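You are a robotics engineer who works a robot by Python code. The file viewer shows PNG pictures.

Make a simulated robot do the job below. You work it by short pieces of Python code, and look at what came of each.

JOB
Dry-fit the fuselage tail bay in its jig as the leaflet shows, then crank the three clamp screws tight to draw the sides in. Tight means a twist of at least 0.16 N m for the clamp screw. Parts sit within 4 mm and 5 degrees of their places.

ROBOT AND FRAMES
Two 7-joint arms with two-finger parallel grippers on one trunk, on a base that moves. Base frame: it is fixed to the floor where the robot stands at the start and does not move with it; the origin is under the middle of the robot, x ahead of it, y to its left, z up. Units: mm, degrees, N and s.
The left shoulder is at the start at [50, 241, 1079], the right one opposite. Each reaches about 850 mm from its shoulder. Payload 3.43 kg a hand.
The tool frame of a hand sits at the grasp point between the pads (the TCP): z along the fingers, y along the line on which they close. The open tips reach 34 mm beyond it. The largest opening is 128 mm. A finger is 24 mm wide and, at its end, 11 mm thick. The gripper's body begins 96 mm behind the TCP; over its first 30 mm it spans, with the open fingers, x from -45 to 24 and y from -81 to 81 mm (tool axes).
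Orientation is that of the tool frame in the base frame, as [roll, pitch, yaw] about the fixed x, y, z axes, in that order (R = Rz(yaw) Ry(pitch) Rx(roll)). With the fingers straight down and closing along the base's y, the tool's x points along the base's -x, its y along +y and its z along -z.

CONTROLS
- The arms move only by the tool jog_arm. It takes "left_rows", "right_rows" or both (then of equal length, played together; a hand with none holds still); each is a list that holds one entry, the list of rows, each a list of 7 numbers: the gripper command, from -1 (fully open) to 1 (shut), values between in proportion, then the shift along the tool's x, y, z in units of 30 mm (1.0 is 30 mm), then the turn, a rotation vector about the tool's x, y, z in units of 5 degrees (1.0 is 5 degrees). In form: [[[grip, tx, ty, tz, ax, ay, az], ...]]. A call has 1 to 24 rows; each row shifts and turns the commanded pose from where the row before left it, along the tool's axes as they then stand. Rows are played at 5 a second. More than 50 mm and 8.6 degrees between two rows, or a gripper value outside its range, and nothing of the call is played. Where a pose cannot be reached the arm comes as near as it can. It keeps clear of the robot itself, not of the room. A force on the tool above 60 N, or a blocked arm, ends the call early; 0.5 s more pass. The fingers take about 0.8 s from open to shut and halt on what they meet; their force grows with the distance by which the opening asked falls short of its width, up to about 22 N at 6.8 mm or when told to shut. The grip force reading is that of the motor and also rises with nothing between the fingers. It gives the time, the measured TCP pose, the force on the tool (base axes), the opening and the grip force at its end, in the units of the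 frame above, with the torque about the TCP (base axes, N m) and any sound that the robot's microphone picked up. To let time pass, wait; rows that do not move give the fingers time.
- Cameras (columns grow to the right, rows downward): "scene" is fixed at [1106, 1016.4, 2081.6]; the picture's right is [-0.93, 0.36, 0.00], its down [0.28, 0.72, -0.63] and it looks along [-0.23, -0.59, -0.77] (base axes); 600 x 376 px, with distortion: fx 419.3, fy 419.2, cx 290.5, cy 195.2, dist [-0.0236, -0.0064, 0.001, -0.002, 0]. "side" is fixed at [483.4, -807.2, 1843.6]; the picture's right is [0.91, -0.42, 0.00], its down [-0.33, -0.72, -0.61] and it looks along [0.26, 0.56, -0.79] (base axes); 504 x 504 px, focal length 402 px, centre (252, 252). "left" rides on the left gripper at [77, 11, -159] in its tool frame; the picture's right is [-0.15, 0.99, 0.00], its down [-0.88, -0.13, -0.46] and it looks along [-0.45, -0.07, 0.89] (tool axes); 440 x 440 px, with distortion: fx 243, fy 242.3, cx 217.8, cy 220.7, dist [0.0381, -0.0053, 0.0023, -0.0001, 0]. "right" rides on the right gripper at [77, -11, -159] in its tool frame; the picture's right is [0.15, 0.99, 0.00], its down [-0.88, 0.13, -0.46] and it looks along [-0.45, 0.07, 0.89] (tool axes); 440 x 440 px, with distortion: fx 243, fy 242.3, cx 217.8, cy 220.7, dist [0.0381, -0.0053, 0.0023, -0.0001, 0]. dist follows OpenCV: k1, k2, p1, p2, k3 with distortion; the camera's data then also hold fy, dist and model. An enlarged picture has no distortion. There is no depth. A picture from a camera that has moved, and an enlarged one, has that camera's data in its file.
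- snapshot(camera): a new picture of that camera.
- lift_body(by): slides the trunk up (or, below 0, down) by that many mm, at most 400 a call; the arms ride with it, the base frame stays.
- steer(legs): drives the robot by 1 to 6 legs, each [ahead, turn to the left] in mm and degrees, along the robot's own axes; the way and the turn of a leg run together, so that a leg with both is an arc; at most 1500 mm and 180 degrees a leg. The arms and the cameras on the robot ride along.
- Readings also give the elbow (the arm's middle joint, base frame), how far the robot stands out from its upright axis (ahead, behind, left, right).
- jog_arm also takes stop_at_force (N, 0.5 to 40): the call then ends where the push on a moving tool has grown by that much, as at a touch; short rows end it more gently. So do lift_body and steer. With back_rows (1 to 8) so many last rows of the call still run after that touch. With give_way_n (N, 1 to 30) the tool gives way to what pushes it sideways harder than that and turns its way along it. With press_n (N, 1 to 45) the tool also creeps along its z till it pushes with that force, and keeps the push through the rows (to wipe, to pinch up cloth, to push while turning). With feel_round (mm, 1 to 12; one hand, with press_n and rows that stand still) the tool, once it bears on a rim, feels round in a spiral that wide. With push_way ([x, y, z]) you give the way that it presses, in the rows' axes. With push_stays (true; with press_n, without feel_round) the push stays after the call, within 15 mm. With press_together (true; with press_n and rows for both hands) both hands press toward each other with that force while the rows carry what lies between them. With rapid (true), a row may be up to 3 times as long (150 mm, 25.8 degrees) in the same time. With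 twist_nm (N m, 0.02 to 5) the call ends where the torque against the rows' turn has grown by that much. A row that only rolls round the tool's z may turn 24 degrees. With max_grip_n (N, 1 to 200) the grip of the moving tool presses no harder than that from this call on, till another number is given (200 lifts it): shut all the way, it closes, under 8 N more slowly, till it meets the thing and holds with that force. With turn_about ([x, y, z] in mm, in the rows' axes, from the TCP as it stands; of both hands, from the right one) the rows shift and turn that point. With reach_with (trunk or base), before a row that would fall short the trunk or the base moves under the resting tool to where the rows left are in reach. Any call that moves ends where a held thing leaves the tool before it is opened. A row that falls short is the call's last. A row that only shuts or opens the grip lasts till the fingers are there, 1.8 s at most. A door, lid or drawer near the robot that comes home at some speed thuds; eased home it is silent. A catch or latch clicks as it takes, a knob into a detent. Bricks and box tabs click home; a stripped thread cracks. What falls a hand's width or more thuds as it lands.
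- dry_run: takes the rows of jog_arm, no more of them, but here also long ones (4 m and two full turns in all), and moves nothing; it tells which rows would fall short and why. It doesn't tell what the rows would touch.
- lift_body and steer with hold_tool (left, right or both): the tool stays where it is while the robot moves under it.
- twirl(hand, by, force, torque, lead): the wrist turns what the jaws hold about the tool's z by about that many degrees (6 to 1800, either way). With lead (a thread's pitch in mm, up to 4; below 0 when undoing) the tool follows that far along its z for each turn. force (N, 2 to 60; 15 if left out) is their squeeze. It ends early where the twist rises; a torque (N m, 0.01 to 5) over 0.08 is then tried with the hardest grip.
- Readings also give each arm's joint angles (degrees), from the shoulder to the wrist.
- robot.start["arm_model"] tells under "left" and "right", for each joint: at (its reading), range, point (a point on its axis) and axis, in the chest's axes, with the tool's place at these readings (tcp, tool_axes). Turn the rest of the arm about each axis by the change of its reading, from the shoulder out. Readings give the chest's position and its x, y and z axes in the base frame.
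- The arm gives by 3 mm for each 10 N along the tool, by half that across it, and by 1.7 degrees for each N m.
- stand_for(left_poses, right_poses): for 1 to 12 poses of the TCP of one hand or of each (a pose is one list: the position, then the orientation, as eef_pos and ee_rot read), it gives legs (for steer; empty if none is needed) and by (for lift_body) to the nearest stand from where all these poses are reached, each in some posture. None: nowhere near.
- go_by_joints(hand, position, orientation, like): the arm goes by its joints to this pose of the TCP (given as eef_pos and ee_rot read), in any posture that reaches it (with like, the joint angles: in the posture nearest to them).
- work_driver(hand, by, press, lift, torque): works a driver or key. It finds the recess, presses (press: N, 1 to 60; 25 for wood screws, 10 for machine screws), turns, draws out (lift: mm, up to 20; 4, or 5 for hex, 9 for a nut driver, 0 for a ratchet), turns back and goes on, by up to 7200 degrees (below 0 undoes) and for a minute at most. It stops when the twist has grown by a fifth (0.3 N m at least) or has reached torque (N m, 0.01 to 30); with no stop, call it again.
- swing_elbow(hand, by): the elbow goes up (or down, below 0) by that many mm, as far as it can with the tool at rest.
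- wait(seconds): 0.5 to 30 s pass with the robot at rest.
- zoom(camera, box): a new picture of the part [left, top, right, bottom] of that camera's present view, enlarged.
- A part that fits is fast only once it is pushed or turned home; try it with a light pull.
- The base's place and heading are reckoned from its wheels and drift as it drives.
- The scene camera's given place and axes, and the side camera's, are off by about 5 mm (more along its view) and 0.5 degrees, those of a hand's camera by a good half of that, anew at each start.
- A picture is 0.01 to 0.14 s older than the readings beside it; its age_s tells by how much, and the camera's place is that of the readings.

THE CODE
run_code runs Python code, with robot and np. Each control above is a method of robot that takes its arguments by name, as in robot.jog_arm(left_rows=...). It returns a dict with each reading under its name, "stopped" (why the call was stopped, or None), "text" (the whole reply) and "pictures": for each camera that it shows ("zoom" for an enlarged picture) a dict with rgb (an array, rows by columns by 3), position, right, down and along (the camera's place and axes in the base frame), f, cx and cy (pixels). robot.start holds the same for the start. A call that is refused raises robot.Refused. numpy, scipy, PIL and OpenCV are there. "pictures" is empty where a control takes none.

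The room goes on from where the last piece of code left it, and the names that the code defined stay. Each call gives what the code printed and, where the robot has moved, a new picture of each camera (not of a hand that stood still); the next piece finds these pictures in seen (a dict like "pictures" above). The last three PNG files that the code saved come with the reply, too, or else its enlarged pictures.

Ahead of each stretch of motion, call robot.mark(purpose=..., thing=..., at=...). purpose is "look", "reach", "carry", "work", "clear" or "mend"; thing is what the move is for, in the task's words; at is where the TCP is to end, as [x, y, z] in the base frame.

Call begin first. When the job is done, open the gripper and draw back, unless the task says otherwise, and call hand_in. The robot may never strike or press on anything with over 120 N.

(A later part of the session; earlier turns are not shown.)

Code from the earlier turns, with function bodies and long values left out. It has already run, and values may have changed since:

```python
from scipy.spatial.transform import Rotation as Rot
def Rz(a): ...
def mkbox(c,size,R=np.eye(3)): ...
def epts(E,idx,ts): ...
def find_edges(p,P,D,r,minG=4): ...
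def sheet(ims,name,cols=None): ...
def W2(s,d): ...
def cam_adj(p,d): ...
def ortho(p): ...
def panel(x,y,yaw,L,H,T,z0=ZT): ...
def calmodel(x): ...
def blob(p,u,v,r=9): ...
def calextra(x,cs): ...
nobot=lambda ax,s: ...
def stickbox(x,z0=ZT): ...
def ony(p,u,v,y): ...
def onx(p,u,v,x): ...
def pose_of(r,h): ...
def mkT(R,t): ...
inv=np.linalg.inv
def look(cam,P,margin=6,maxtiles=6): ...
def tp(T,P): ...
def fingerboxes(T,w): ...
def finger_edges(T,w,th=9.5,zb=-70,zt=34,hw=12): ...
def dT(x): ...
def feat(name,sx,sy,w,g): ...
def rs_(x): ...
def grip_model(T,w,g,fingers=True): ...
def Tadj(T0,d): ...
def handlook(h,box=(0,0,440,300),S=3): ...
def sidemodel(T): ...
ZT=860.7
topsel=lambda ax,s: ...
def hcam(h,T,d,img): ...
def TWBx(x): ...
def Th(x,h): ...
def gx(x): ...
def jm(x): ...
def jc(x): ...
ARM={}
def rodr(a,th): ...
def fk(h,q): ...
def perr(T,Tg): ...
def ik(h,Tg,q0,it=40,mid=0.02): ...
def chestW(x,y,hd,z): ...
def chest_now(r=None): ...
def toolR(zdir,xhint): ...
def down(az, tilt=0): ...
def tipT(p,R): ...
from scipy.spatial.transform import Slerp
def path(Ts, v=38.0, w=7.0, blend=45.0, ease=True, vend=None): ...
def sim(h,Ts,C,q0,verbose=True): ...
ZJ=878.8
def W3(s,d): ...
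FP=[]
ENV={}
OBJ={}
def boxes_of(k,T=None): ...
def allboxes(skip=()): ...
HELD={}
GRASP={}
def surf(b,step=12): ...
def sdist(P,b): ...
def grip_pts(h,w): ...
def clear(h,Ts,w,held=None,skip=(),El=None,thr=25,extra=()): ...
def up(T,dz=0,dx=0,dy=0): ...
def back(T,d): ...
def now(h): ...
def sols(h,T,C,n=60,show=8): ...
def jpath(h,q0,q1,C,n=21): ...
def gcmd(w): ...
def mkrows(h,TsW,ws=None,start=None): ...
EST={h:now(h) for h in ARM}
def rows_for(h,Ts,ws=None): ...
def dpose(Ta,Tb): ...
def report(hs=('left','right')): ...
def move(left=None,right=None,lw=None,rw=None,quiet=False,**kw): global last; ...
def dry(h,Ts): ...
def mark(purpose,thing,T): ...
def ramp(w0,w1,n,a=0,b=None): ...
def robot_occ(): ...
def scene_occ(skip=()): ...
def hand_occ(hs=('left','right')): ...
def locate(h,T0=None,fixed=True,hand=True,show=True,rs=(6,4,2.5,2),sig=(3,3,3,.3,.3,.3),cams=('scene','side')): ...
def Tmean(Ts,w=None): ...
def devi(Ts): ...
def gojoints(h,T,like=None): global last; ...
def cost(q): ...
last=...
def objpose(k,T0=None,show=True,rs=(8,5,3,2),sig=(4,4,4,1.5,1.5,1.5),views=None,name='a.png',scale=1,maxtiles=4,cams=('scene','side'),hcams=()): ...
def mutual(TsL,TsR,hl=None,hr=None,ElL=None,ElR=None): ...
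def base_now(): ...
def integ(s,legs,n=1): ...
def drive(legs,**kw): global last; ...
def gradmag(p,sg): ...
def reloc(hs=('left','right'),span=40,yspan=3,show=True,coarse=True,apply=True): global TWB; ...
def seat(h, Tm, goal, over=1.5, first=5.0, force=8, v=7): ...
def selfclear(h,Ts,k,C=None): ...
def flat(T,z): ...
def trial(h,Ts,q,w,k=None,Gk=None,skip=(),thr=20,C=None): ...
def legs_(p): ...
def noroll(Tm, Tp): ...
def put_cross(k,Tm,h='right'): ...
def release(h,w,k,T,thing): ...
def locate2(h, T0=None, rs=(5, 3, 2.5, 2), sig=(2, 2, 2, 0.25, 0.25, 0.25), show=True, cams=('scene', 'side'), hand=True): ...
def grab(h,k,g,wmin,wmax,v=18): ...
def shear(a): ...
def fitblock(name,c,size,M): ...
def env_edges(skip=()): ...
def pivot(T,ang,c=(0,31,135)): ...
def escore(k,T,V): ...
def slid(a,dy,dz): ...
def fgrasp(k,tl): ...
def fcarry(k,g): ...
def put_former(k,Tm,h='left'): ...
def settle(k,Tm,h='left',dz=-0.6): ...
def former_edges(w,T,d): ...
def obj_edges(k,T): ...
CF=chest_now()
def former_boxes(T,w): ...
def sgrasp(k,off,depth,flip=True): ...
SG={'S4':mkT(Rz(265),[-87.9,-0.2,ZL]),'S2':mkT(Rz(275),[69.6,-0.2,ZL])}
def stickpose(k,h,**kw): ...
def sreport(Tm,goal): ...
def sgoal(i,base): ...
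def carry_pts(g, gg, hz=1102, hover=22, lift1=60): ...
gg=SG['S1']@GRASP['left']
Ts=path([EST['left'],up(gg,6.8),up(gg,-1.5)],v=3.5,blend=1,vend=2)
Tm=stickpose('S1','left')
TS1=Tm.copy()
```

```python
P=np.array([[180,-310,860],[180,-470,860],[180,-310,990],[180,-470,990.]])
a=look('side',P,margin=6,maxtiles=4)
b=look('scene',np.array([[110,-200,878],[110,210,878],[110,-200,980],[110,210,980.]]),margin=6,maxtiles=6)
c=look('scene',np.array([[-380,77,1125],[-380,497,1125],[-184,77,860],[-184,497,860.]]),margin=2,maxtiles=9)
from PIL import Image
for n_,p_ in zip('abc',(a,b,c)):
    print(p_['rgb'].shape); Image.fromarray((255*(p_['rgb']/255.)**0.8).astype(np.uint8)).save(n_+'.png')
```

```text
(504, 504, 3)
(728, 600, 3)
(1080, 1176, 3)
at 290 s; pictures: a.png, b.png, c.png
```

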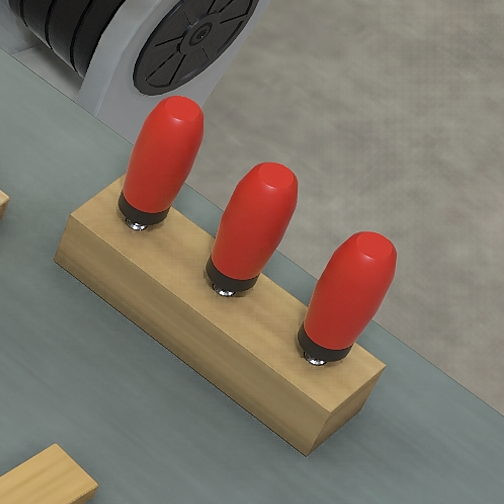

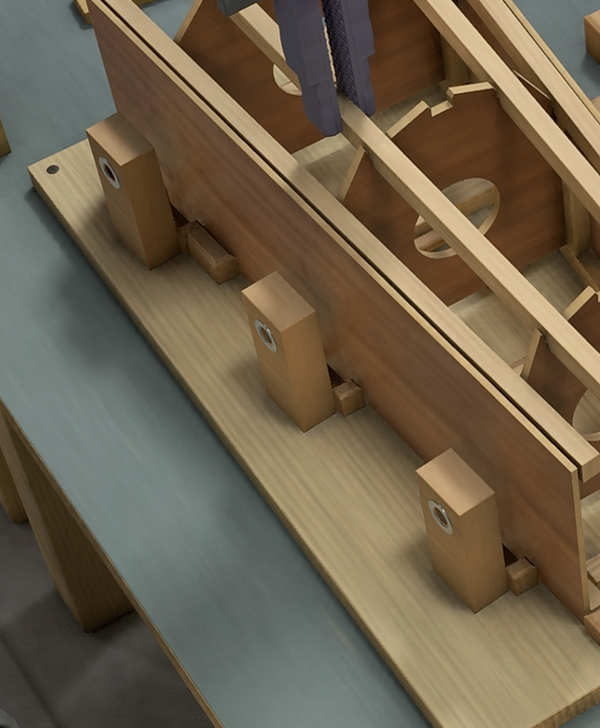

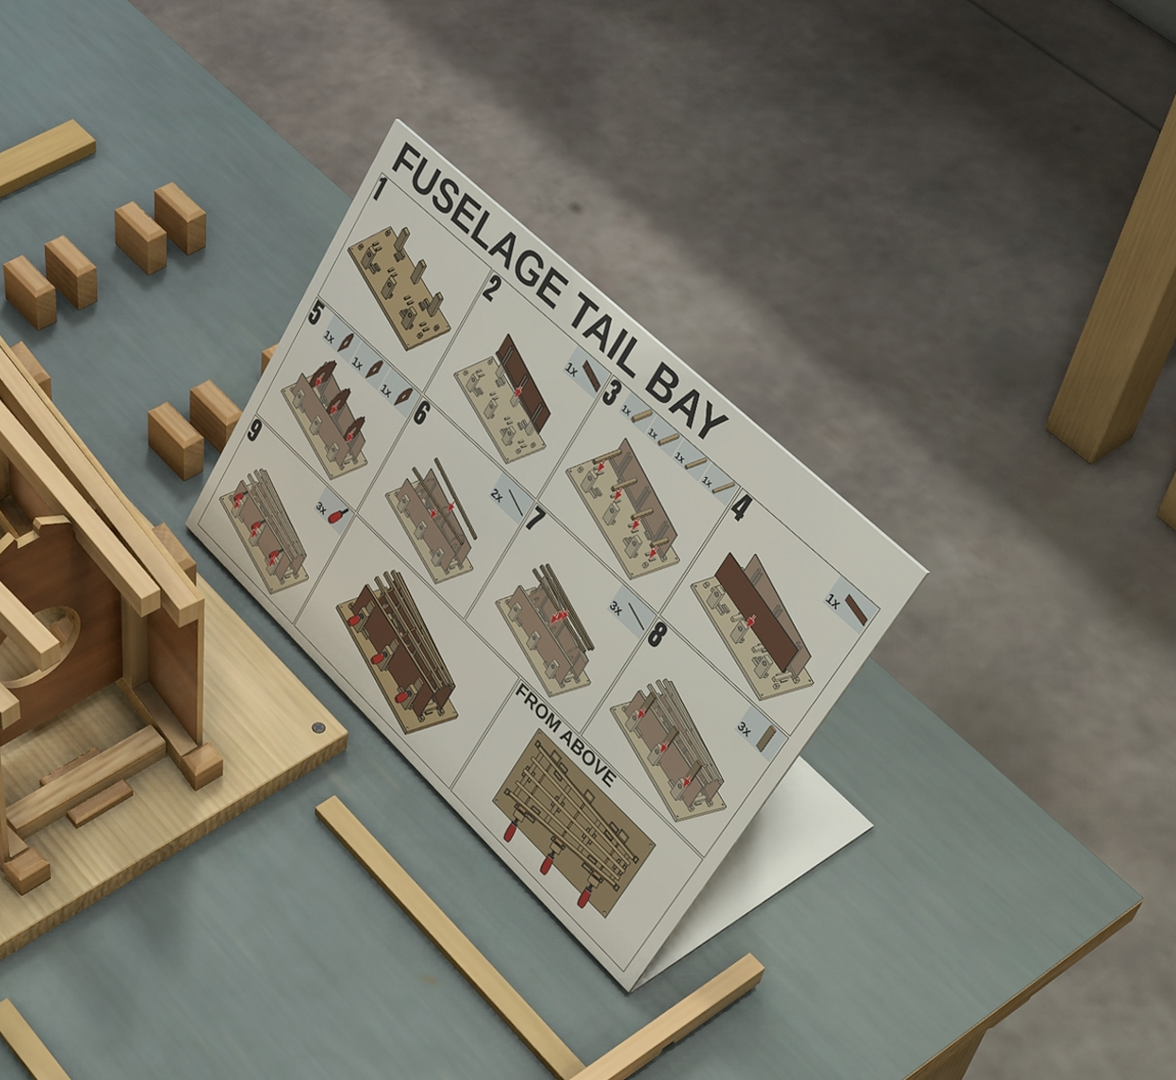

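```python
import time
eA=np.array([np.cos(np.radians(5)),np.sin(np.radians(5)),0]); eT=np.array([-eA[1],eA[0],0]); eZ=np.array([0,0,1.])
CS=[np.array([79.1-0.0875*y,y,0.]) for y in (-170,0,170)]
def screwT(i,s,roll=0,reach=80):   # tool pose with the screw's tip s mm from the clamped side's face; roll 0: camera up
    return tipT(CS[i]+(s+reach)*eA+953.8*eZ,toolR(-eA,eZ)@Rz(roll))
TORSO=mkbox([10,0,-90],[290,320,400])
def bodyd(h,q):
    T,P,_=fk(h,q); u=np.linspace(0.35,1,6)[:,None]; u2=np.linspace(0,1,8)[:,None]
    a=sdist(P[1]+(P[3]-P[1])*u,TORSO).min()-55; b=sdist(np.vstack([P[3]+(P[5]-P[3])*u2,P[5]+(T[:3,3]-P[5])*u2*0.5]),TORSO).min()-55
    return min(a,b)
def best_post(h,Tg,seeds,roll_free=False):
    R=ARM[h]['rng']; best=(-1e3,None)
    for s in seeds:
        q,e=ik(h,Tg,s,it=45,mid=0.12)
        m=np.minimum(q-R[:,0],R[:,1]-q); m=m[:6].min() if roll_free else m.min()
        sc=min(m,bodyd(h,q)/1.5) if e<0.5 else -e
        if sc>best[0]: best=(sc,q)
    return best
t0=time.time()
C=chestW(740,-26,180,1233)
for h,i in (('left',0),('left',1),('left',2),('right',1),('right',2)):
    print(h,i); S=sols(h,screwT(i,45),C,n=25,show=4); print([round(bodyd(h,q)) for q in S[:4]])
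print(time.time()-t0)
```

```text
left 0
    [ 11.  29. -61. 113. -66. -68. -93.] margin 31 elbow(chest) [ 111.  375. -274.]
    [  8.  27. -57. 113. 113.  65.  86.] margin 31 elbow(chest) [  98.  368. -280.]
    [ 33.  34. -87. 113. 125.  87.  98.] margin 28 elbow(chest) [ 198.  400. -223.]
    [  46.   34. -102.  113.  -48.  -95.  -75.] margin 20 elbow(chest) [ 241.  396. -189.]
[7, 3, 33, 41]
left 1
    [ 17.  -1. -67.  89. 108.  73.  83.] margin 22 elbow(chest) [ 150.  216. -293.]
    [ 41.   3. -93.  88. -49. -95. -85.] margin 20 elbow(chest) [ 252.  237. -236.]
    [ -3. -16. -43.  89.  83.  48.  81.] margin 7 elbow(chest) [  48.  145. -295.]
    [  -6.  -19.  -39.   88. -103.  -43.  -98.] margin 4 elbow(chest) [  34.  128. -289.]
[-34, 24, -58, -72]
left 2
[]
right 1
    [ 11.  18. -59. 106. 113.  56.  82.] margin 38 elbow(chest) [ 115. -319. -293.]
    [  7.  16. -55. 106. -69. -53. -99.] margin 38 elbow(chest) [ 100. -310. -299.]
    [ 42.  25. -95. 106. -50. -83. -81.] margin 32 elbow(chest) [ 243. -353. -216.]
    [ -12.   -6.  -30.  106.  -81.  -23. -112.] margin 17 elbow(chest) [   1. -198. -304.]
[-6, -14, 50, -55]
right 2
    [  48.   54. -100.  115.  126.   71.  117.] margin 29 elbow(chest) [ 195. -480. -136.]
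    [  60.   52. -115.  115.  -51.  -77.  -58.] margin 29 elbow(chest) [ 225. -473. -111.]
    [ 10.  48. -54. 115. -62. -50. -77.] margin 29 elbow(chest) [ 101. -461. -213.]
    [ -15.   11.  -10.  115.  -41.  -12. -132.] margin 29 elbow(chest) [ -10. -299. -299.]
[90, 90, 90, 45]
6.485239028930664
at 290 s; pictures: none, as the robot has not moved
```

```python
def bfk(h,Q):
    A=ARM[h]; N=len(Q); R=np.tile(np.eye(3),(N,1,1)); p=np.zeros((N,3)); P=[];W=[]
    for i in range(7):
        pt=np.array(A['pt'][i],float); ax=np.array(A['ax'][i],float); ax=ax/np.linalg.norm(ax)
        P.append(R@pt+p); W.append(R@ax)
        K=np.array([[0,-ax[2],ax[1]],[ax[2],0,-ax[0]],[-ax[1],ax[0],0]]); a=np.radians(Q[:,i]-A['at'][i])[:,None,None]
        Ri=np.eye(3)+np.sin(a)*K+(1-np.cos(a))*(K@K)
        p=p+np.einsum('nij,nj->ni',R,pt-Ri@pt); R=R@Ri
    return R@A['T'][:3,:3],p+R@A['T'][:3,3],np.stack(P,1),np.stack(W,1)
def bik(h,Tg,Q,it=25):
    Q=np.array(Q,float); rng=ARM[h]['rng']
    for k_ in range(it+1):
        R,p,P,W=bfk(h,Q); ep=Tg[:,:3,3]-p; er=Rot.from_matrix(Tg[:,:3,:3]@R.transpose(0,2,1)).as_rotvec()*200
        e=np.c_[ep,er]; n=np.linalg.norm(e,axis=1)
        if k_==it: break
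        J=np.concatenate([np.cross(W,p[:,None]-P),W*200],2).transpose(0,2,1)
        dq=np.einsum('nji,nj->ni',J,np.linalg.solve(J@J.transpose(0,2,1)+100*np.eye(6),(e*np.minimum(1,120/(n+1e-9))[:,None])[...,None])[...,0])
        Q=Q+np.degrees(dq); Q[:,:6]=np.clip(Q[:,:6],rng[:6,0],rng[:6,1]); Q[:,6]=(Q[:,6]+180)%360-180
    return Q,n,P,p
def bbody(P,p):
    u=np.linspace(0.45,1,4)[None,:,None]; u2=np.linspace(0,1,6)[None,:,None]
    X=np.concatenate([P[:,1:2]+(P[:,3:4]-P[:,1:2])*u,P[:,3:4]+(P[:,5:6]-P[:,3:4])*u2,P[:,5:6]+(p[:,None]-P[:,5:6])*u2*0.5],1)
    return sdist(X.reshape(-1,3),TORSO).reshape(len(P),-1).min(1)-55
SEEDS=np.array([[10,30,-60,110,-66,-68,0],[35,30,-90,100,-50,-90,0],[60,50,-110,100,-50,-80,0],[90,60,-110,90,-70,-60,0],[10,60,-40,90,-60,-40,0],[100,80,-110,80,-85,75,0],[60,40,-80,80,-50,80,0],[30,70,-30,80,0,60,0],[40,90,-60,70,-90,60,0]],float)
def scan(h,Ts,Cs,seeds=SEEDS):
    Tg=np.array([[inv(C)@T for T in Ts] for C in Cs]); a,b,c=len(Cs),len(Ts),len(seeds)
    Tg=np.repeat(Tg.reshape(-1,4,4),c,0); Q,n,P,p=bik(h,Tg,np.tile(seeds,(a*b,1)))
    rng=ARM[h]['rng']; m=np.minimum(Q-rng[:,0],rng[:,1]-Q)[:,:6].min(1); sc=np.where(n<1,np.minimum(m,bbody(P,p)/1.5),-n)
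    sc=sc.reshape(a,b,c); j=sc.argmax(2); return sc.max(2),np.take_along_axis(Q.reshape(a,b,c,7),j[...,None,None],2)[:,:,0]
def rackT(j,dz=0,az=0): return tipT([180.3,-335.3-55*j,ZT+80+dz],down(az,0))
TL=[screwT(0,50),screwT(1,50),screwT(2,50),screwT(2,12),rackT(0,60),rackT(2,0)]
stands=[(x,y,hd,z) for x in (720,780,840,900) for y in (-160,-80,0,80,160) for hd in (120,135,150,165,180) for z in (1233,1120)]
t0=time.time(); sc,Q=scan('left',TL,[chestW(*s) for s in stands]); print(time.time()-t0)
for i in np.argsort(-sc.min(1))[:25]: print(stands[i],sc[i].round(0))
```

```text
1.861844778060913
(840, 0, 150, 1233) [24. 22. 20. 22. 21. 30.]
(840, 80, 150, 1233) [23. 24. 23. 28. 20. 25.]
(780, 0, 150, 1233) [17. 21. 17. 21. 24. 42.]
(900, -80, 135, 1233) [17. 18. 26. 31. 31. 42.]
(900, 0, 135, 1233) [16. 19. 22. 28. 36. 27.]
(780, 80, 165, 1233) [22. 29. 16. 17. 24. 32.]
(780, 80, 150, 1233) [17. 17. 16. 20. 33. 43.]
(780, 160, 150, 1233) [14. 19. 17. 21. 33. 20.]
(720, 160, 180, 1233) [23. 17. 17. 21. 26. 11.]
(900, -160, 135, 1120) [10. 12. 20. 20. 13. 29.]
(840, -80, 150, 1120) [11. 13. 10. 12. 16. 12.]
(900, -80, 135, 1120) [10. 11. 18. 23. 15. 33.]
(840, -80, 135, 1233) [ 8. 16. 17. 22. 30. 38.]
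(900, -80, 150, 1120) [20. 21. 10.  8. 14. 17.]
(900, 0, 135, 1120) [ 7. 13. 14. 20. 23. 19.]
(840, 0, 135, 1233) [ 7. 10. 13. 19. 34. 38.]
(840, 0, 150, 1120) [ 5. 14. 17. 21. 19. 20.]
(720, 160, 150, 1233) [ 5. 10.  6. 16. 31. 41.]
(840, 80, 135, 1233) [ 5. 10. 22. 20. 33. 29.]
(840, 80, 150, 1120) [ 5. 14. 15. 20. 17. 15.]
(780, -80, 150, 1120) [ 3.  6.  4.  9. 18. 16.]
(900, -160, 120, 1233) [ 3. 10. 22. 28. 31. 31.]
(780, 80, 165, 1120) [ 3. 17. 18. 21.  8. 16.]
(840, 0, 165, 1120) [16. 25.  3.  3. 12. 18.]
(900, 0, 120, 1233) [ 2.  6. 12. 39. 28. 13.]
at 290 s; pictures: none, as the robot has not moved
```

```python
def caulG(th,sgn=1,flip=False,a=None,gap=1.5):
    # tool pose in the caul's frame (lying flat, z up); the gripped end is at sgn*x; wrist leans beyond that end by th
    u=np.array([sgn,0,0.]); z=-np.sin(np.radians(th))*u-np.cos(np.radians(th))*eZ
    R=toolR(z,u if not flip else -u)      # camera beyond the end (flip: over the caul's body)
    a=(18+0.25*th) if a is None else a
    return tipT(u*(67.3-a)+eZ*(-5.9+gap+12*abs(np.sin(np.radians(th)))),R)
def caulGoal(i,sgn=1,s=2.2+5.9):
    # upright: sgn*x -> up, local z (top face on the table) -> +eA
    X=sgn*eZ; Z=eA; return mkT(np.column_stack([X,np.cross(Z,X),Z]),CS[i]+s*eA+(ZJ+67.3)*eZ)
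stands=[(x,y,hd,1233) for x in (740,770,800,830,860) for y in (-60,-30,0,30,60,90) for hd in (145,150,155,160,165,170)]
Cs=[chestW(*s) for s in stands]
scS,QS=scan('left',TL,Cs)
res={}
for th in (15,30,40,50):
    Gc=caulG(th)
    res['K2pick',th]=scan('left',[OBJ['K2']@Gc],Cs)[0][:,0]
    r=scan('left',[up(caulGoal(i)@Gc,dz) for i in (0,1) for dz in (0,110)],Cs)[0]; res['L0',th]=r[:,:2].min(1); res['L1',th]=r[:,2:].min(1)
    r=scan('right',[up(caulGoal(2)@Gc,dz) for dz in (0,110)],Cs)[0]; res['R2',th]=r.min(1)
tot=np.minimum.reduce([scS.min(1),np.maximum.reduce([res['R2',t] for t in (15,30,40,50)]),np.maximum(res['L0',15],res['L1',15]),np.maximum(res['K2pick',30],res['K2pick',40])])
for i in np.argsort(-tot)[:20]: print(stands[i],scS[i].round(0),*[(n,[int(res[n,t][i]) for t in (15,30,40,50)]) for n in ('K2pick','L0','L1','R2')])
```

```text
(770, 90, 165, 1233) [21. 25. 19. 20. 24. 32.] ('K2pick', [-13, 40, 52, 57]) ('L0', [16, 20, 26, 34]) ('L1', [27, 30, 34, 35]) ('R2', [24, 23, 19, 11])
(800, 90, 165, 1233) [24. 33. 19. 20. 24. 28.] ('K2pick', [-64, 17, 38, 46]) ('L0', [22, 27, 33, 41]) ('L1', [32, 37, 35, 39]) ('R2', [18, 16, 12, 0])
(770, 60, 160, 1233) [19. 22. 18. 20. 31. 31.] ('K2pick', [25, 54, 62, 67]) ('L0', [12, 16, 22, 29]) ('L1', [22, 29, 32, 35]) ('R2', [20, 18, 14, 4])
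(770, 30, 155, 1233) [17. 19. 18. 20. 19. 31.] ('K2pick', [43, 63, 58, 56]) ('L0', [8, 12, 18, 25]) ('L1', [17, 26, 32, 32]) ('R2', [15, 14, 8, -3])
(770, 90, 160, 1233) [19. 23. 23. 27. 21. 31.] ('K2pick', [-2, 46, 56, 61]) ('L0', [12, 16, 22, 29]) ('L1', [22, 25, 31, 35]) ('R2', [13, 11, 7, -3])
(800, 60, 160, 1233) [22. 27. 19. 20. 23. 32.] ('K2pick', [-20, 40, 52, 58]) ('L0', [18, 22, 28, 36]) ('L1', [27, 32, 34, 36]) ('R2', [13, 11, 5, -9])
(770, 90, 170, 1233) [23. 27. 13. 14. 25. 32.] ('K2pick', [-34, 32, 46, 53]) ('L0', [20, 24, 30, 38]) ('L1', [29, 35, 36, 38]) ('R2', [35, 34, 30, 24])
(800, 30, 160, 1233) [23. 26. 13. 14. 23. 32.] ('K2pick', [-4, 48, 58, 64]) ('L0', [19, 23, 29, 36]) ('L1', [25, 33, 35, 36]) ('R2', [19, 18, 12, -1])
(800, 60, 165, 1233) [25. 31. 13. 14. 25. 32.] ('K2pick', [-35, 32, 47, 54]) ('L0', [22, 27, 33, 41]) ('L1', [30, 35, 36, 38]) ('R2', [25, 24, 19, 8])
(830, 60, 165, 1233) [29. 35. 13. 12. 25. 12.] ('K2pick', [-111, -10, 30, 41]) ('L0', [29, 34, 40, 42]) ('L1', [35, 38, 36, 42]) ('R2', [18, 16, 9, -12])
(830, 30, 160, 1233) [27. 36. 13. 13. 24. 32.] ('K2pick', [-42, 30, 46, 53]) ('L0', [25, 29, 36, 42]) ('L1', [31, 36, 36, 38]) ('R2', [11, 8, 0, -17])
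(800, 0, 155, 1233) [21. 21. 11. 15. 22. 30.] ('K2pick', [32, 58, 67, 65]) ('L0', [15, 19, 25, 32]) ('L1', [21, 30, 31, 35]) ('R2', [13, 11, 3, -31])
(770, 60, 165, 1233) [21. 24. 11. 14. 24. 32.] ('K2pick', [-2, 48, 58, 64]) ('L0', [16, 20, 26, 33]) ('L1', [24, 33, 35, 36]) ('R2', [31, 30, 26, 18])
(770, 0, 150, 1233) [16. 15. 16. 20. 30. 39.] ('K2pick', [54, 55, 51, 50]) ('L0', [5, 9, 14, 21]) ('L1', [13, 21, 28, 29]) ('R2', [10, 7, 0, -14])
(770, 60, 155, 1233) [17. 18. 20. 23. 18. 39.] ('K2pick', [34, 57, 60, 56]) ('L0', [8, 12, 18, 25]) ('L1', [19, 24, 29, 32]) ('R2', [9, 7, 1, -11])
(740, 90, 170, 1233) [20. 18.  9. 14. 24. 32.] ('K2pick', [-1, 48, 58, 63]) ('L0', [14, 17, 23, 31]) ('L1', [24, 29, 35, 36]) ('R2', [39, 38, 35, 30])
(770, 30, 160, 1233) [19. 21.  9. 14. 28. 31.] ('K2pick', [35, 59, 68, 69]) ('L0', [12, 16, 22, 29]) ('L1', [20, 29, 31, 35]) ('R2', [26, 25, 20, 11])
(770, -60, 145, 1233) [ 8.  9.  9. 12. 31. 37.] ('K2pick', [58, 49, 48, 46]) ('L0', [5, 8, 13, 20]) ('L1', [8, 17, 24, 30]) ('R2', [7, 3, -5, -76])
(800, 30, 155, 1233) [20. 22. 19. 21. 21. 30.] ('K2pick', [21, 53, 62, 63]) ('L0', [15, 18, 24, 32]) ('L1', [23, 31, 32, 35]) ('R2', [7, 5, -2, -68])
(740, 30, 155, 1233) [15.  8. 15. 19. 24. 42.] ('K2pick', [55, 57, 53, 52]) ('L0', [2, 6, 11, 18]) ('L1', [11, 20, 26, 30]) ('R2', [22, 21, 16, 7])
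at 290 s; pictures: none, as the robot has not moved
```

```python
OBJ['S1']=TS1
for kk in ('K1','K2','K3','S5'):
    T=objpose(kk,maxtiles=4,rs=(5,3,2),sig=(3,3,.3,.2,.2,1.5),show=False)
qL=np.array(last['left_joint angles']); qR=np.array(last['right_joint angles']); CF=chest_now()
E0=EST['left']
for th in (12,16,20,24):
    gK1=OBJ['K1']@caulG(th,1,True,a=15)
    sl=Slerp([0,1],Rot.from_matrix([E0[:3,:3],gK1[:3,:3]]))
    Ts=path([E0,up(E0,50),mkT(sl(0.7).as_matrix(),[-150,-300,1135]),up(gK1,110,0,0),up(gK1,25),gK1],v=45,w=7.5,blend=50)
    print(th); qe,El=trial('left',Ts,qL,48,thr=40,skip=('table',))
Image.new('RGB',(8,8)).save('a.png')
```

```text
n [168, 168] med|res| 0.11 inl 0.86
   K1 meas-pred [ 0.23 -0.01 -0.01 -0.   -0.    0.02] pos [-276.05 -267.05  866.36] rpy [-0.   -0.    0.05]
n [78, 168] med|res| 0.16 inl 0.94
   K2 meas-pred [ 0.02  0.06  0.05  0.03 -0.02 -0.02] pos [  -6.44 -397.79  866.31] rpy [ 0.03 -0.01 -6.06]
n [148, 103] med|res| 0.23 inl 0.98
   K3 meas-pred [ 0.1  -0.01 -0.04  0.01 -0.02 -0.01] pos [156.22 436.19 866.85] rpy [-0.02 -0.01 90.02]
n [495, 438] med|res| 0.18 inl 0.99
   S5 meas-pred [ 0.12  0.04 -0.02  0.01 -0.03 -0.  ] pos [ -2.33 531.9  877.08] rpy [ 0.01 -0.03 -0.02]
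12
left rows 17 maxerr 0.0 margin [ 53.  49.  38.  39.  75.  24. 137.] end q [  89.   39. -109.   64.  -89.   62.   35.] elbow z min 1221
   near: fing-K1 9.5@16, fing-Fm 22.4@0, body-B 24.1@16, body-S4 28.6@16, fing-Fw 32.3@5, body-rpost0 32.8@16, fing-S2 36.7@0, fing-S3 38.1@6, fing-A 38.6@0
16
left rows 17 maxerr 0.0 margin [ 53.  49.  37.  39.  69.  25. 132.] end q [  89.   42. -109.   71.  -95.   58.   40.] elbow z min 1222
   near: fing-K1 9.5@16, body-B 13.7@16, body-S4 17.8@16, fing-Fm 22.4@0, body-rpost0 24.9@16, fing-Fw 31.7@5, fing-S2 36.8@0, fing-S3 37.3@6, fing-A 38.7@0
20
left rows 18 maxerr 0.0 margin [ 53.  49.  37.  39.  63.  25. 126.] end q [  89.   45. -110.   76. -101.   55.   46.] elbow z min 1222
   near: body-B 2.3@17, body-S4 6.5@17, fing-K1 9.5@17, body-rpost0 18.8@17, fing-Fm 22.4@0, fing-Fw 31.0@6, fing-S2 35.7@0, fing-S3 36.9@7, fing-A 37.7@0, body-S3 38.3@17, fore-S3 39.7@17
24
left rows 18 maxerr 0.0 margin [ 53.  49.  37.  39.  56.  25. 120.] end q [  88.   48. -110.   81. -108.   52.   52.] elbow z min 1221
   near: body-S4 -3.1@17, body-B -0.4@17, fing-K1 9.5@17, body-rpost0 15.9@17, fing-Fm 22.4@0, body-S3 22.6@17, fore-S3 24.1@17, fing-Fw 30.4@6, body-Fw 35.5@17, fing-S2 35.8@0, fing-S3 36.3@7, fore-S4 36.7@17
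at 290 s; pictures: a.png
```

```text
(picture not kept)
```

```python
GK1=caulG(12,1,True,a=15); gK1=OBJ['K1']@GK1
sl=Slerp([0,1],Rot.from_matrix([E0[:3,:3],gK1[:3,:3]]))
TsL=path([E0,up(E0,55),mkT(sl(0.65).as_matrix(),[-165,-270,1140]),up(gK1,130,-8,0),up(gK1,25)],v=42,w=7.5,blend=55)
qeL,ElL=trial('left',TsL,qL,ramp(len(TsL),28,48,.2,.6) if False else 48,thr=40,skip=('table',))
g5=sgrasp('S5',30,11,flip=False); Gk5=inv(OBJ['S5'])@g5; gg5=SG['S5']@Gk5; print(g5.round(2),gg5.round(2))
ER=EST['right']; print(ER.round(2), now('right').round(2))
TsR=path([ER,up(g5,150,60,15),up(g5,80),up(g5,25)],v=40,w=7,blend=60)
qeR,ElR=trial('right',TsR,qR,30,thr=40)
k='S5'
Ts5=path(carry_pts(g5,gg5,hz=1108,hover=20),v=42,w=7,blend=45)
qe5,El5=trial('right',[up(g5,10)]+Ts5,qeR,12,k='S5',Gk=Gk5,thr=45)
HELD['right']='S5'; GRASP['right']=Gk5; selfclear('right',Ts5,'S5'); mutual([TsL[-1]],Ts5,hr='S5',ElL=ElL[-1:],ElR=El5[1:]); del HELD['right']
for T in Ts5[::2]: print((T@inv(Gk5))[:3,3].round(0), np.degrees(np.arctan2((T@inv(Gk5))[1,0],(T@inv(Gk5))[0,0])).round(0))
```

```text
left rows 18 maxerr 0.0 margin [ 54.  49.  38.  39.  75.  24. 137.] end q [  91.   40. -109.   66.  -89.   64.   35.] elbow z min 1233
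   near: fing-K1 17.5@17, fing-Fm 22.4@0, body-B 29.0@17, body-S4 33.7@17, fing-S2 34.6@0, fing-A 36.6@0, fing-Fw 39.7@6
[[  1.    -0.     0.    27.54]
 [ -0.    -1.     0.   531.84]
 [  0.     0.    -1.   908.1 ]
 [  0.     0.     0.     1.  ]] [[  -0.      1.      0.     -9.82]
 [   1.      0.      0.     29.06]
 [   0.      0.     -1.   1091.88]
 [   0.      0.      0.      1.  ]]
[[   1.      0.03   -0.01  370.1 ]
 [   0.03   -1.      0.    624.14]
 [  -0.01   -0.     -1.   1069.45]
 [   0.      0.      0.      1.  ]] [[   1.      0.03   -0.01  371.33]
 [   0.03   -1.      0.    624.58]
 [  -0.01   -0.     -1.   1069.55]
 [   0.      0.      0.      1.  ]]
right rows 13 maxerr 0.0 margin [ 89.  24.  74.  40.  67.  13. 144.] end q [ 69.  65. -71.  75.  82. -87.   0.] elbow z min 1186
   near: fing-S5 16.8@12, fing-table 38.9@12
right rows 21 maxerr 0.0 margin [ 69.  31.  66.  50.  65.   1. 148.] end q [  99.    8.  -81.   81.   97. -101.  -24.] elbow z min 1182
   near: held-leaf0 6.0@3, held-Fn 8.0@20, held-Fm 8.1@20, held-Fw 8.1@20, held-batten-125 10.4@0, held-batten103 10.4@0, held-table 18.9@0, fing-Fm 19.8@20, held-K3 23.3@0, fing-table 23.9@0, held-S3 24.4@20, fing-S3 25.7@20
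   held-to-body 260
   hands apart (88, 16)
[ -2. 532. 894.] -0.0
[ -4. 520. 972.] 3.0
[  -6.  495. 1048.] 9.0
[  -8.  453. 1104.] 17.0
[ -11.  372. 1109.] 30.0
[ -12.  288. 1110.] 43.0
[ -12.  205. 1111.] 56.0
[ -12.  124. 1112.] 69.0
[ -11.   43. 1113.] 83.0
[ -10.   -1. 1092.] 90.0
at 290 s; pictures: none, as the robot has not moved
```

```python
def s5path(g5,gg5,hover=20):
    sl=Slerp([0,1],Rot.from_matrix([g5[:3,:3],gg5[:3,:3]]))
    return path([g5,up(g5,55),mkT(sl(0.12).as_matrix(),[100,490,1118]),mkT(sl(0.6).as_matrix(),[50,230,1134]),up(gg5,46),up(gg5,hover)],v=42,w=7,blend=50)
Ts5=s5path(g5,gg5)
qe5,El5=trial('right',[up(g5,10)]+Ts5,qeR,12,k='S5',Gk=Gk5,thr=60)
HELD['right']='S5'; GRASP['right']=Gk5; selfclear('right',Ts5,'S5'); mutual([TsL[-1]],Ts5,hr='S5',ElL=ElL[-1:],ElR=El5[1:]); del HELD['right']
dry('left',TsL+[gK1]); dry('right',TsR[::2]+[g5]+Ts5[1::2]+[gg5])
```

```text
right rows 21 maxerr 0.0 margin [ 70.  31.  67.  37.  64.   2. 148.] end q [  98.    8.  -80.   81.   96. -102.  -24.] elbow z min 1182
   near: held-Fn 8.0@20, held-Fm 8.1@20, held-Fw 8.1@20, held-batten-125 10.4@0, held-batten103 10.4@0, held-leaf0 12.3@3, held-table 18.9@0, fing-Fm 19.8@20, held-K3 23.3@0, fing-table 23.9@0, held-S3 24.4@20, fing-S3 25.7@20
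   held-to-body 227
   hands apart (94, 17)
dry: every row is in reach
dry: every row is in reach
at 290 s; pictures: scene, side
```

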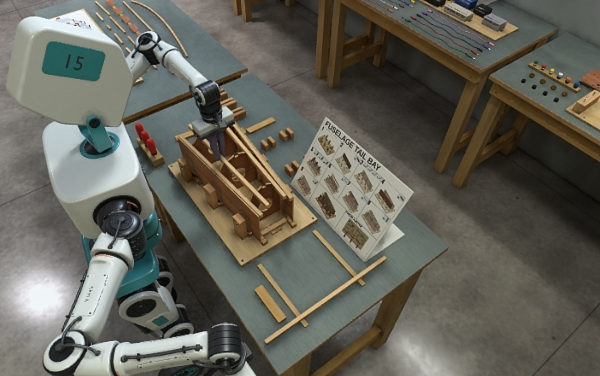

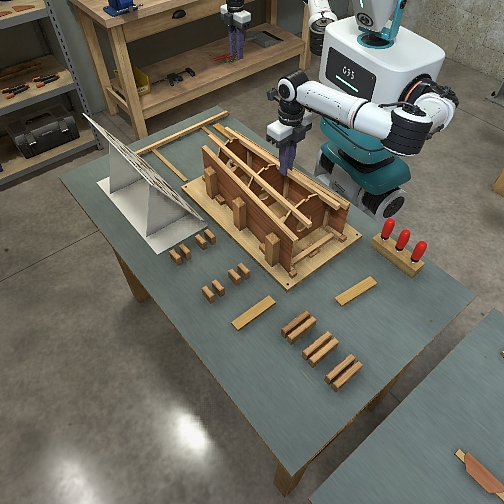

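```python
release('left',28,'S1',TS1,'front stringer')
mark('reach','centre stringer',g5)
EST['right']=now('right')
TsR=path([EST['right'],up(g5,150,60,15),up(g5,80),up(g5,25)],v=32,w=7,blend=60)
print(len(TsL),len(TsR))
move(left=TsL,right=TsR,lw=ramp(28,50,len(TsL),5,12),rw=28)
EST['right']=locate2('right',show=False); print(dpose(g5,EST['right']))
EST['left']=locate2('left',show=False); print(dpose(gK1,EST['left']))
T1=objpose('S1',maxtiles=6,rs=(5,3,2),sig=(3,3,3,1,1,1)); sreport(T1,SG['S1']); OBJ['S1']=noroll(T1,SG['S1'])
```

```text
18 16
t 295.8 stopped: None | chest [ 442.4  -23.9 1233.5] []
  left [-217.4 -267.6  922.5] read-est [-0.5 -0.6 -0.2  0.1 -0.  -0.4] w 49.7 gf 0.1 F [-0.4 -0.6 -0.1] M [ 0.   -0.03  0.02] q [93, 40, -111, 66, -87, 63, 34] elb [  87. -406. 1238.]
  right [ 28.1 532.3 936.1] read-est [ 0.5  0.5  3.  -0.3 -0.1  0.3] w 28.0 gf 0.0 F [ 0.4 -0.1 -0.7] M [-0.01  0.01  0.01] q [69, 65, -70, 75, 82, -88, 0] elb [ 327.  514. 1185.]
   right true-est [-2.08  1.    2.56 -0.15 -0.19  0.36] n [280, 332] 231 inl 0.90 | read-true [ 2.6  -0.54  0.48]
[-2.08  1.   27.56 -0.15 -0.19  0.36]
   left true-est [-0.51 -0.36  0.1   0.27 -0.04 -0.25] n [321, 409] 122 inl 0.98 | read-true [ 0.   -0.26 -0.28]
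[-0.51 -0.36 25.1   0.27 -0.04 -0.25]
n [479, 368] med|res| 0.15 inl 0.93
   S1 meas-pred [-0.08  0.19 -0.09  0.02 -0.1  -0.01] pos [  32.42   -1.37 1050.83] rpy [  0.1    0.02 -87.22]
   off at y=168,0,-170: [-0.9 -0.4  0. ] [-0.3 -0.4 -0. ] [ 0.3 -0.4 -0.1]
at 296 s; pictures: scene, right, left, side, a.png
```

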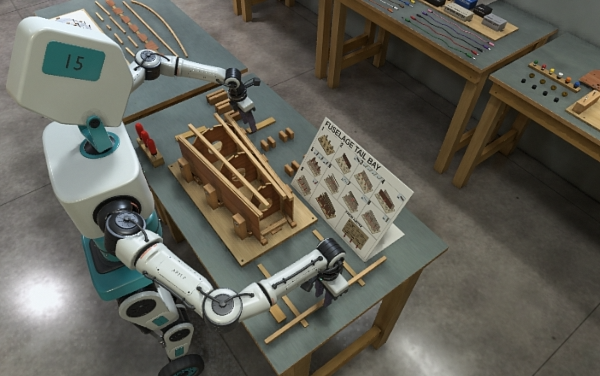

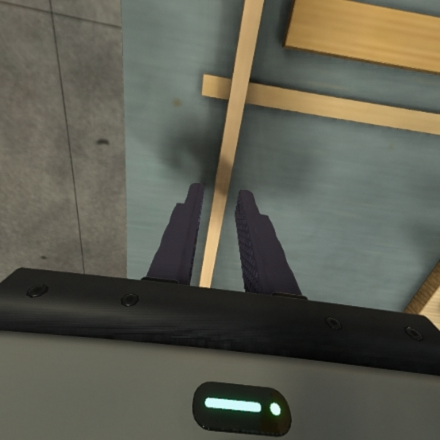

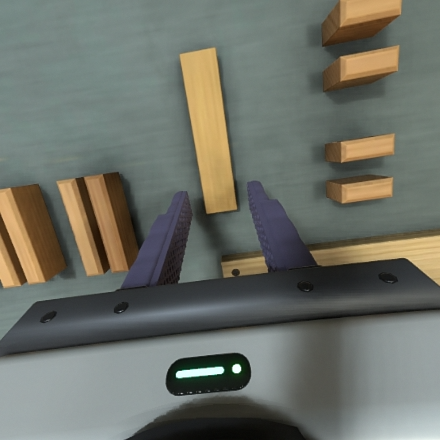

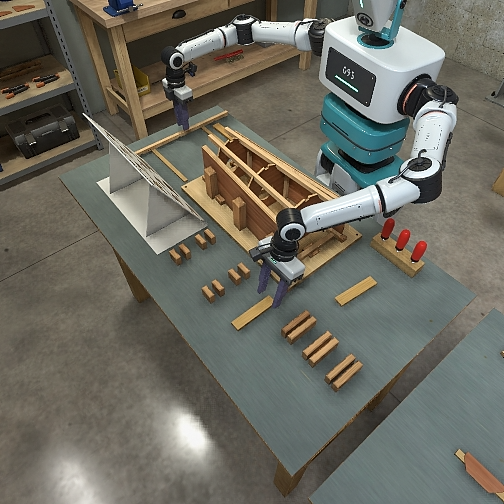

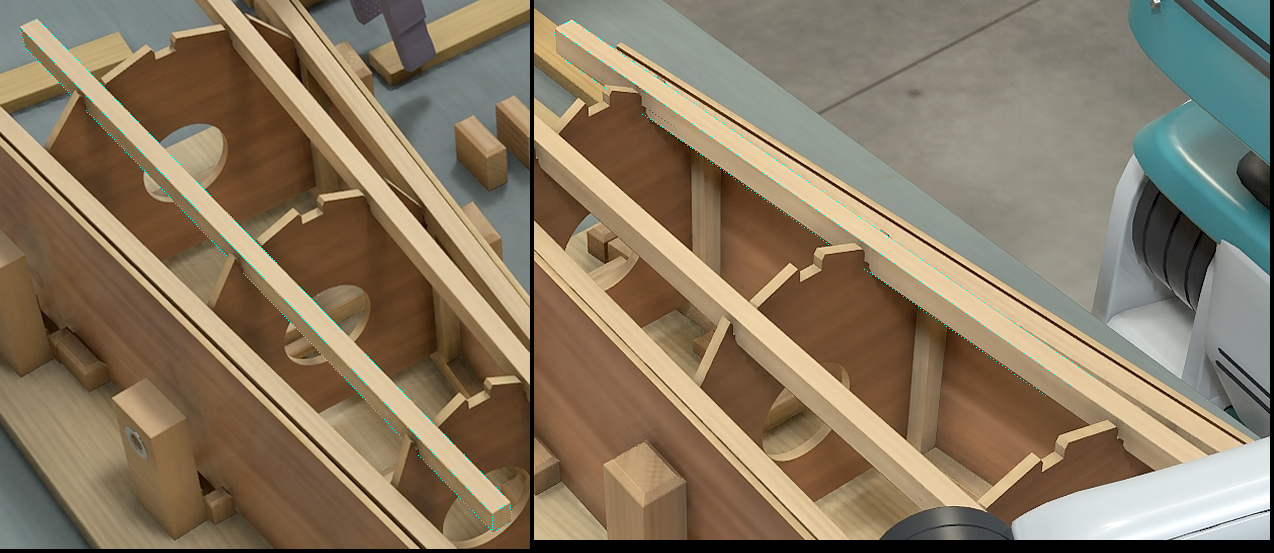

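```python
def s5path(g5,gg5,hover=20):
    sl=Slerp([0,1],Rot.from_matrix([g5[:3,:3],gg5[:3,:3]]))
    return path([g5,up(g5,45,12,3),mkT(sl(0.03).as_matrix(),[118,515,1105]),mkT(sl(0.55).as_matrix(),[65,245,1134]),up(gg5,46),up(gg5,hover)],v=42,w=7,blend=50)
Ts5=s5path(g5,gg5); qR=np.array(last['right_joint angles'])
qe5,El5=trial('right',[up(g5,10)]+Ts5,qR,12,k='S5',Gk=Gk5,thr=60)
qeL,ElL=trial('left',[EST['left']],np.array(last['left_joint angles']),50,thr=0)
HELD['right']='S5'; GRASP['right']=Gk5; selfclear('right',Ts5,'S5'); mutual([EST['left']],Ts5+[gg5],hr='S5',ElL=ElL[-1:],ElR=El5[1:]); del HELD['right']
dry('right',[g5]+Ts5+[gg5])
Image.new('RGB',(8,8)).save('a.png')
```

```text
right rows 21 maxerr 0.0 margin [ 71.  31.  68.  34.  64.   2. 148.] end q [  98.    8.  -79.   81.   96. -103.  -24.] elbow z min 1181
   near: held-Fn 8.0@20, held-Fm 8.1@20, held-Fw 8.1@20, held-batten-125 10.4@0, held-batten103 10.4@0, held-table 18.9@0, fing-Fm 19.8@20, held-K3 23.3@0, held-S1 23.4@20, fing-table 23.9@0, held-S3 24.4@20, fing-S1 25.5@20
left rows 1 maxerr 0.0 margin [ 78.  63.  36.  64.  77.  52. 138.] end q [  92.   40. -111.   66.  -87.   63.   34.] elbow z min 1237
   near: 
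   held-to-body 215
   hands apart (96, 17)
dry: every row is in reach
at 296 s; pictures: scene, side, a.png
```

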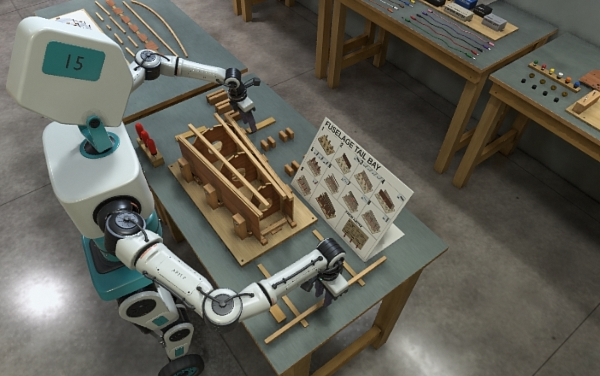

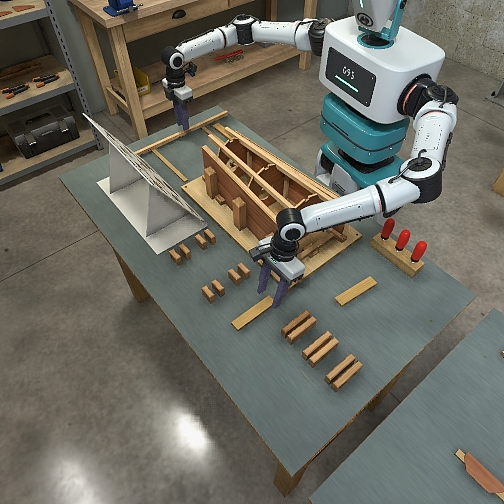

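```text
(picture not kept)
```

```python
k='S5'
if grab('right','S5',g5,8,13):
    mark('carry','centre stringer',gg5)
    move(right=s5path(g5,gg5,hover=21),rw=0)
    Tm=stickpose('S5','right'); sreport(Tm,SG['S5'])
```

```text
grip 11.5 21.6 [0.4, -0.1, -0.4] True
t 302.3 stopped: None | chest [ 441.5  -24.7 1231.2] []
  right [ -10.4   26.8 1114.3] read-est [-0.6 -2.3  1.5  0.1  0.1 -0.4] w 11.4 gf 21.9 F [ 0.8 -0.4 -0.2] M [0.03 0.01 0.02] q [101, 8, -83, 80, 99, -100, -24] elb [ 129.  289. 1294.]
n [187, 370] med|res| 0.22 inl 0.99
   S5 meas-pred [-1.85  0.31  1.57  0.39 -1.28 -0.23] pos [ -11.64   -0.63 1083.45] rpy [-1.28 -0.4  89.83]
   off at y=-170,0,169: [-2.5  0.3 21.4] [-1.8  0.3 22.6] [-1.2  0.3 23.7]
at 302 s; pictures: scene, right, side, a.png
```

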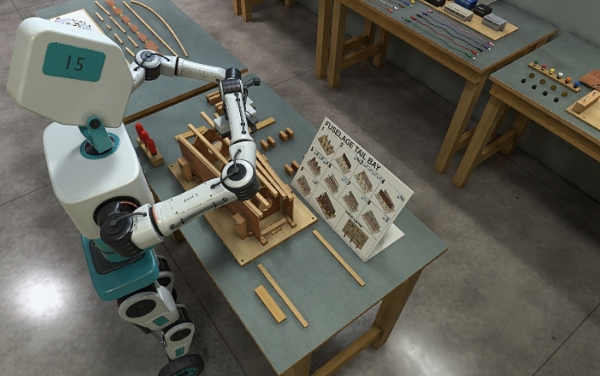

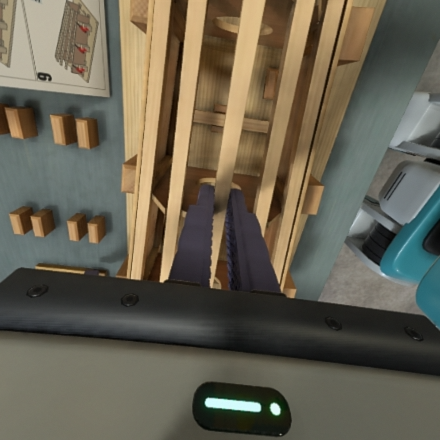

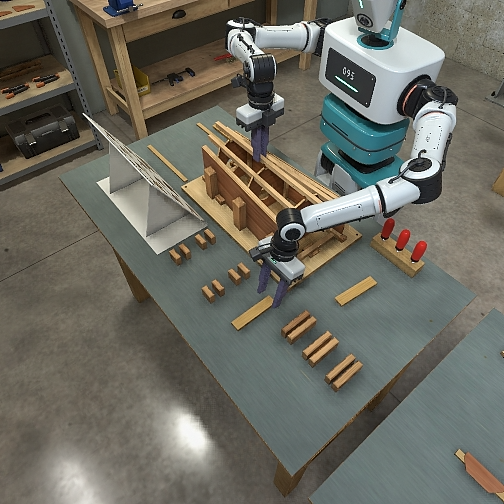

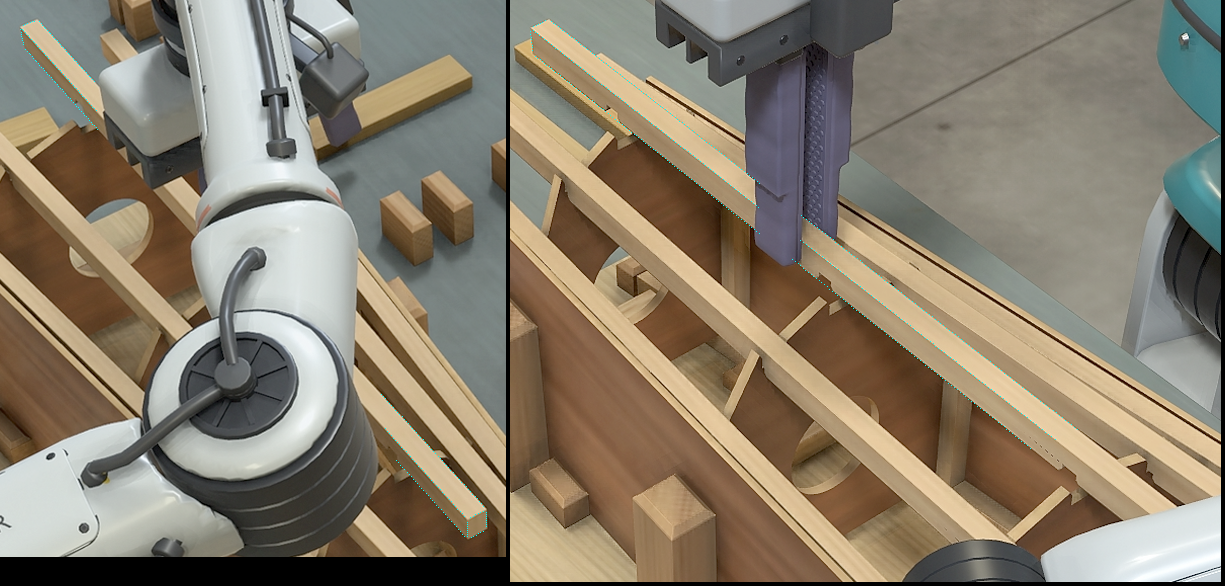

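```python
GRASP['right']=inv(Tm)@EST['right']; gg=SG['S5']@GRASP['right']
Ts=path([EST['right'],up(gg,18.5),up(gg,8)],v=7,blend=2,vend=2)
move(right=Ts,rw=0,stop_at_force=5)
Tm=stickpose('S5','right'); sreport(Tm,SG['S5'])
```

```text
t 303.4 stopped: None | chest [ 441.4  -24.6 1230.8] []
  right [ -10.3   28.6 1098.9] read-est [-2.2 -0.4  0.8 -0.   0.3 -0.2] w 11.4 gf 22.5 F [-0.4 -0.4  0.4] M [ 0.03  0.   -0.05] q [100, 9, -85, 82, 99, -98, -24] elb [ 127.  293. 1290.]
n [190, 355] med|res| 0.23 inl 0.98
   S5 meas-pred [-0.9   1.62 -0.1   0.04 -1.41  0.22] pos [ -10.69    0.68 1068.77] rpy [-1.41 -0.04 90.27]
   off at y=-170,0,169: [-0.2  1.6  7.8] [-0.9  1.6  7.9] [-1.6  1.6  8. ]
at 303 s; pictures: scene, right, side, a.png
```

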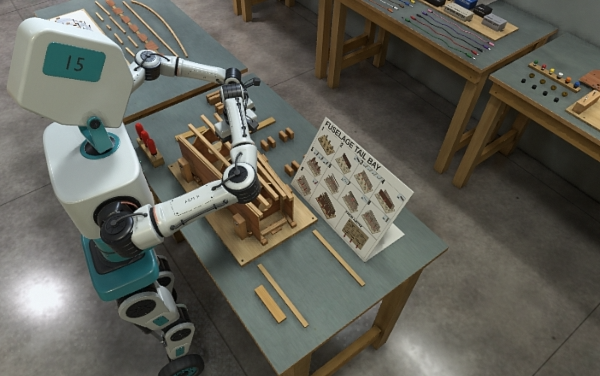

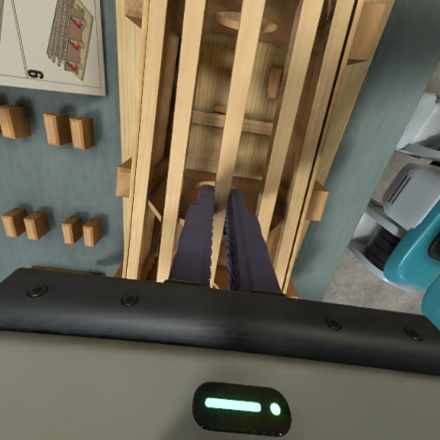

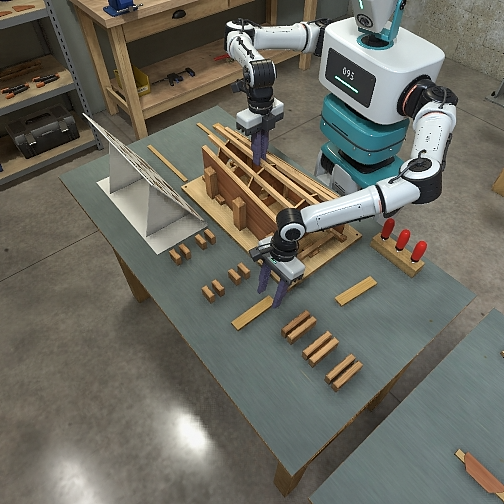

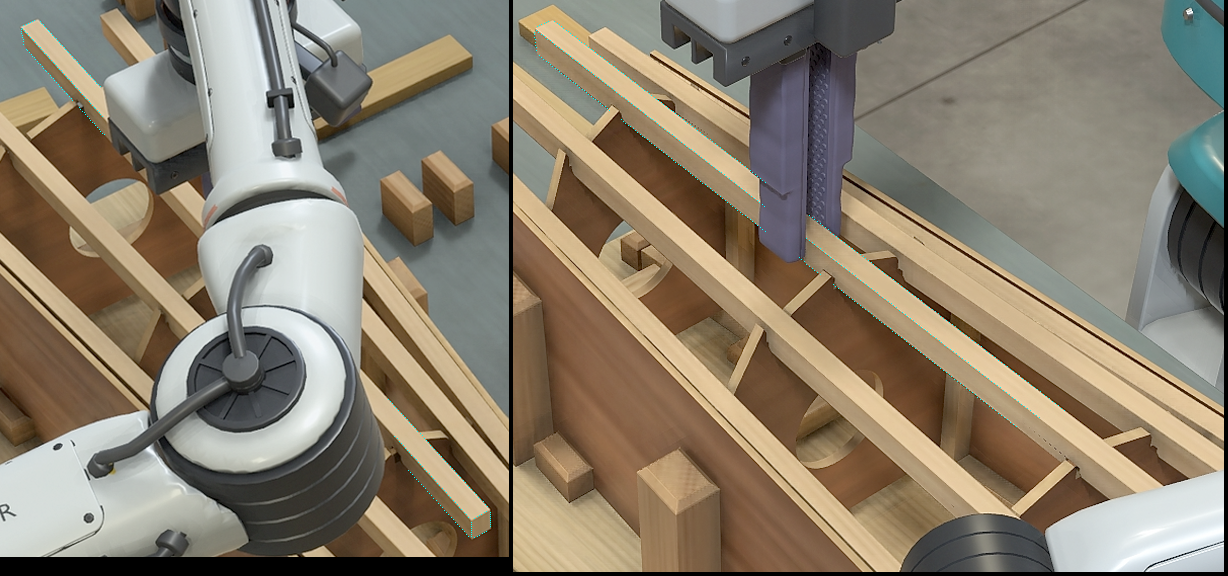

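```python
GRASP['right']=inv(Tm)@EST['right']; gg=SG['S5']@GRASP['right']
Ts=path([EST['right'],up(gg,6.8),up(gg,-1.5)],v=3.5,blend=1,vend=2)
move(right=Ts,rw=0,stop_at_force=4)
Tm=stickpose('S5','right'); sreport(Tm,SG['S5'])
```

```text
t 305.0 stopped: stopped in row 5 (right hand): the force on the tool changed by as much as was asked; the commanded pose now lies on the row's line, as far along as the tool got | chest [ 441.5  -24.7 1230.8] []
  right [  -7.2   26.6 1091.6] read-est [-2.2 -0.4  0.8 -0.   0.3 -0.2] w 11.4 gf 22.0 F [-0.6  0.4 -0.1] M [ 0.07 -0.02  0.02] q [100, 9, -85, 83, 99, -97, -23] elb [ 131.  292. 1285.]
n [170, 341] med|res| 0.23 inl 0.98
   S5 meas-pred [-1.45 -0.63 -0.36 -0.14 -1.55  0.07] pos [  -9.22   -1.89 1061.07] rpy [-1.65 -0.01 89.95]
   off at y=-170,0,169: [ 0.3 -0.9  0.2] [ 0.6 -0.9  0.2] [ 0.9 -0.9  0.2]
at 305 s; pictures: scene, right, side, a.png
```

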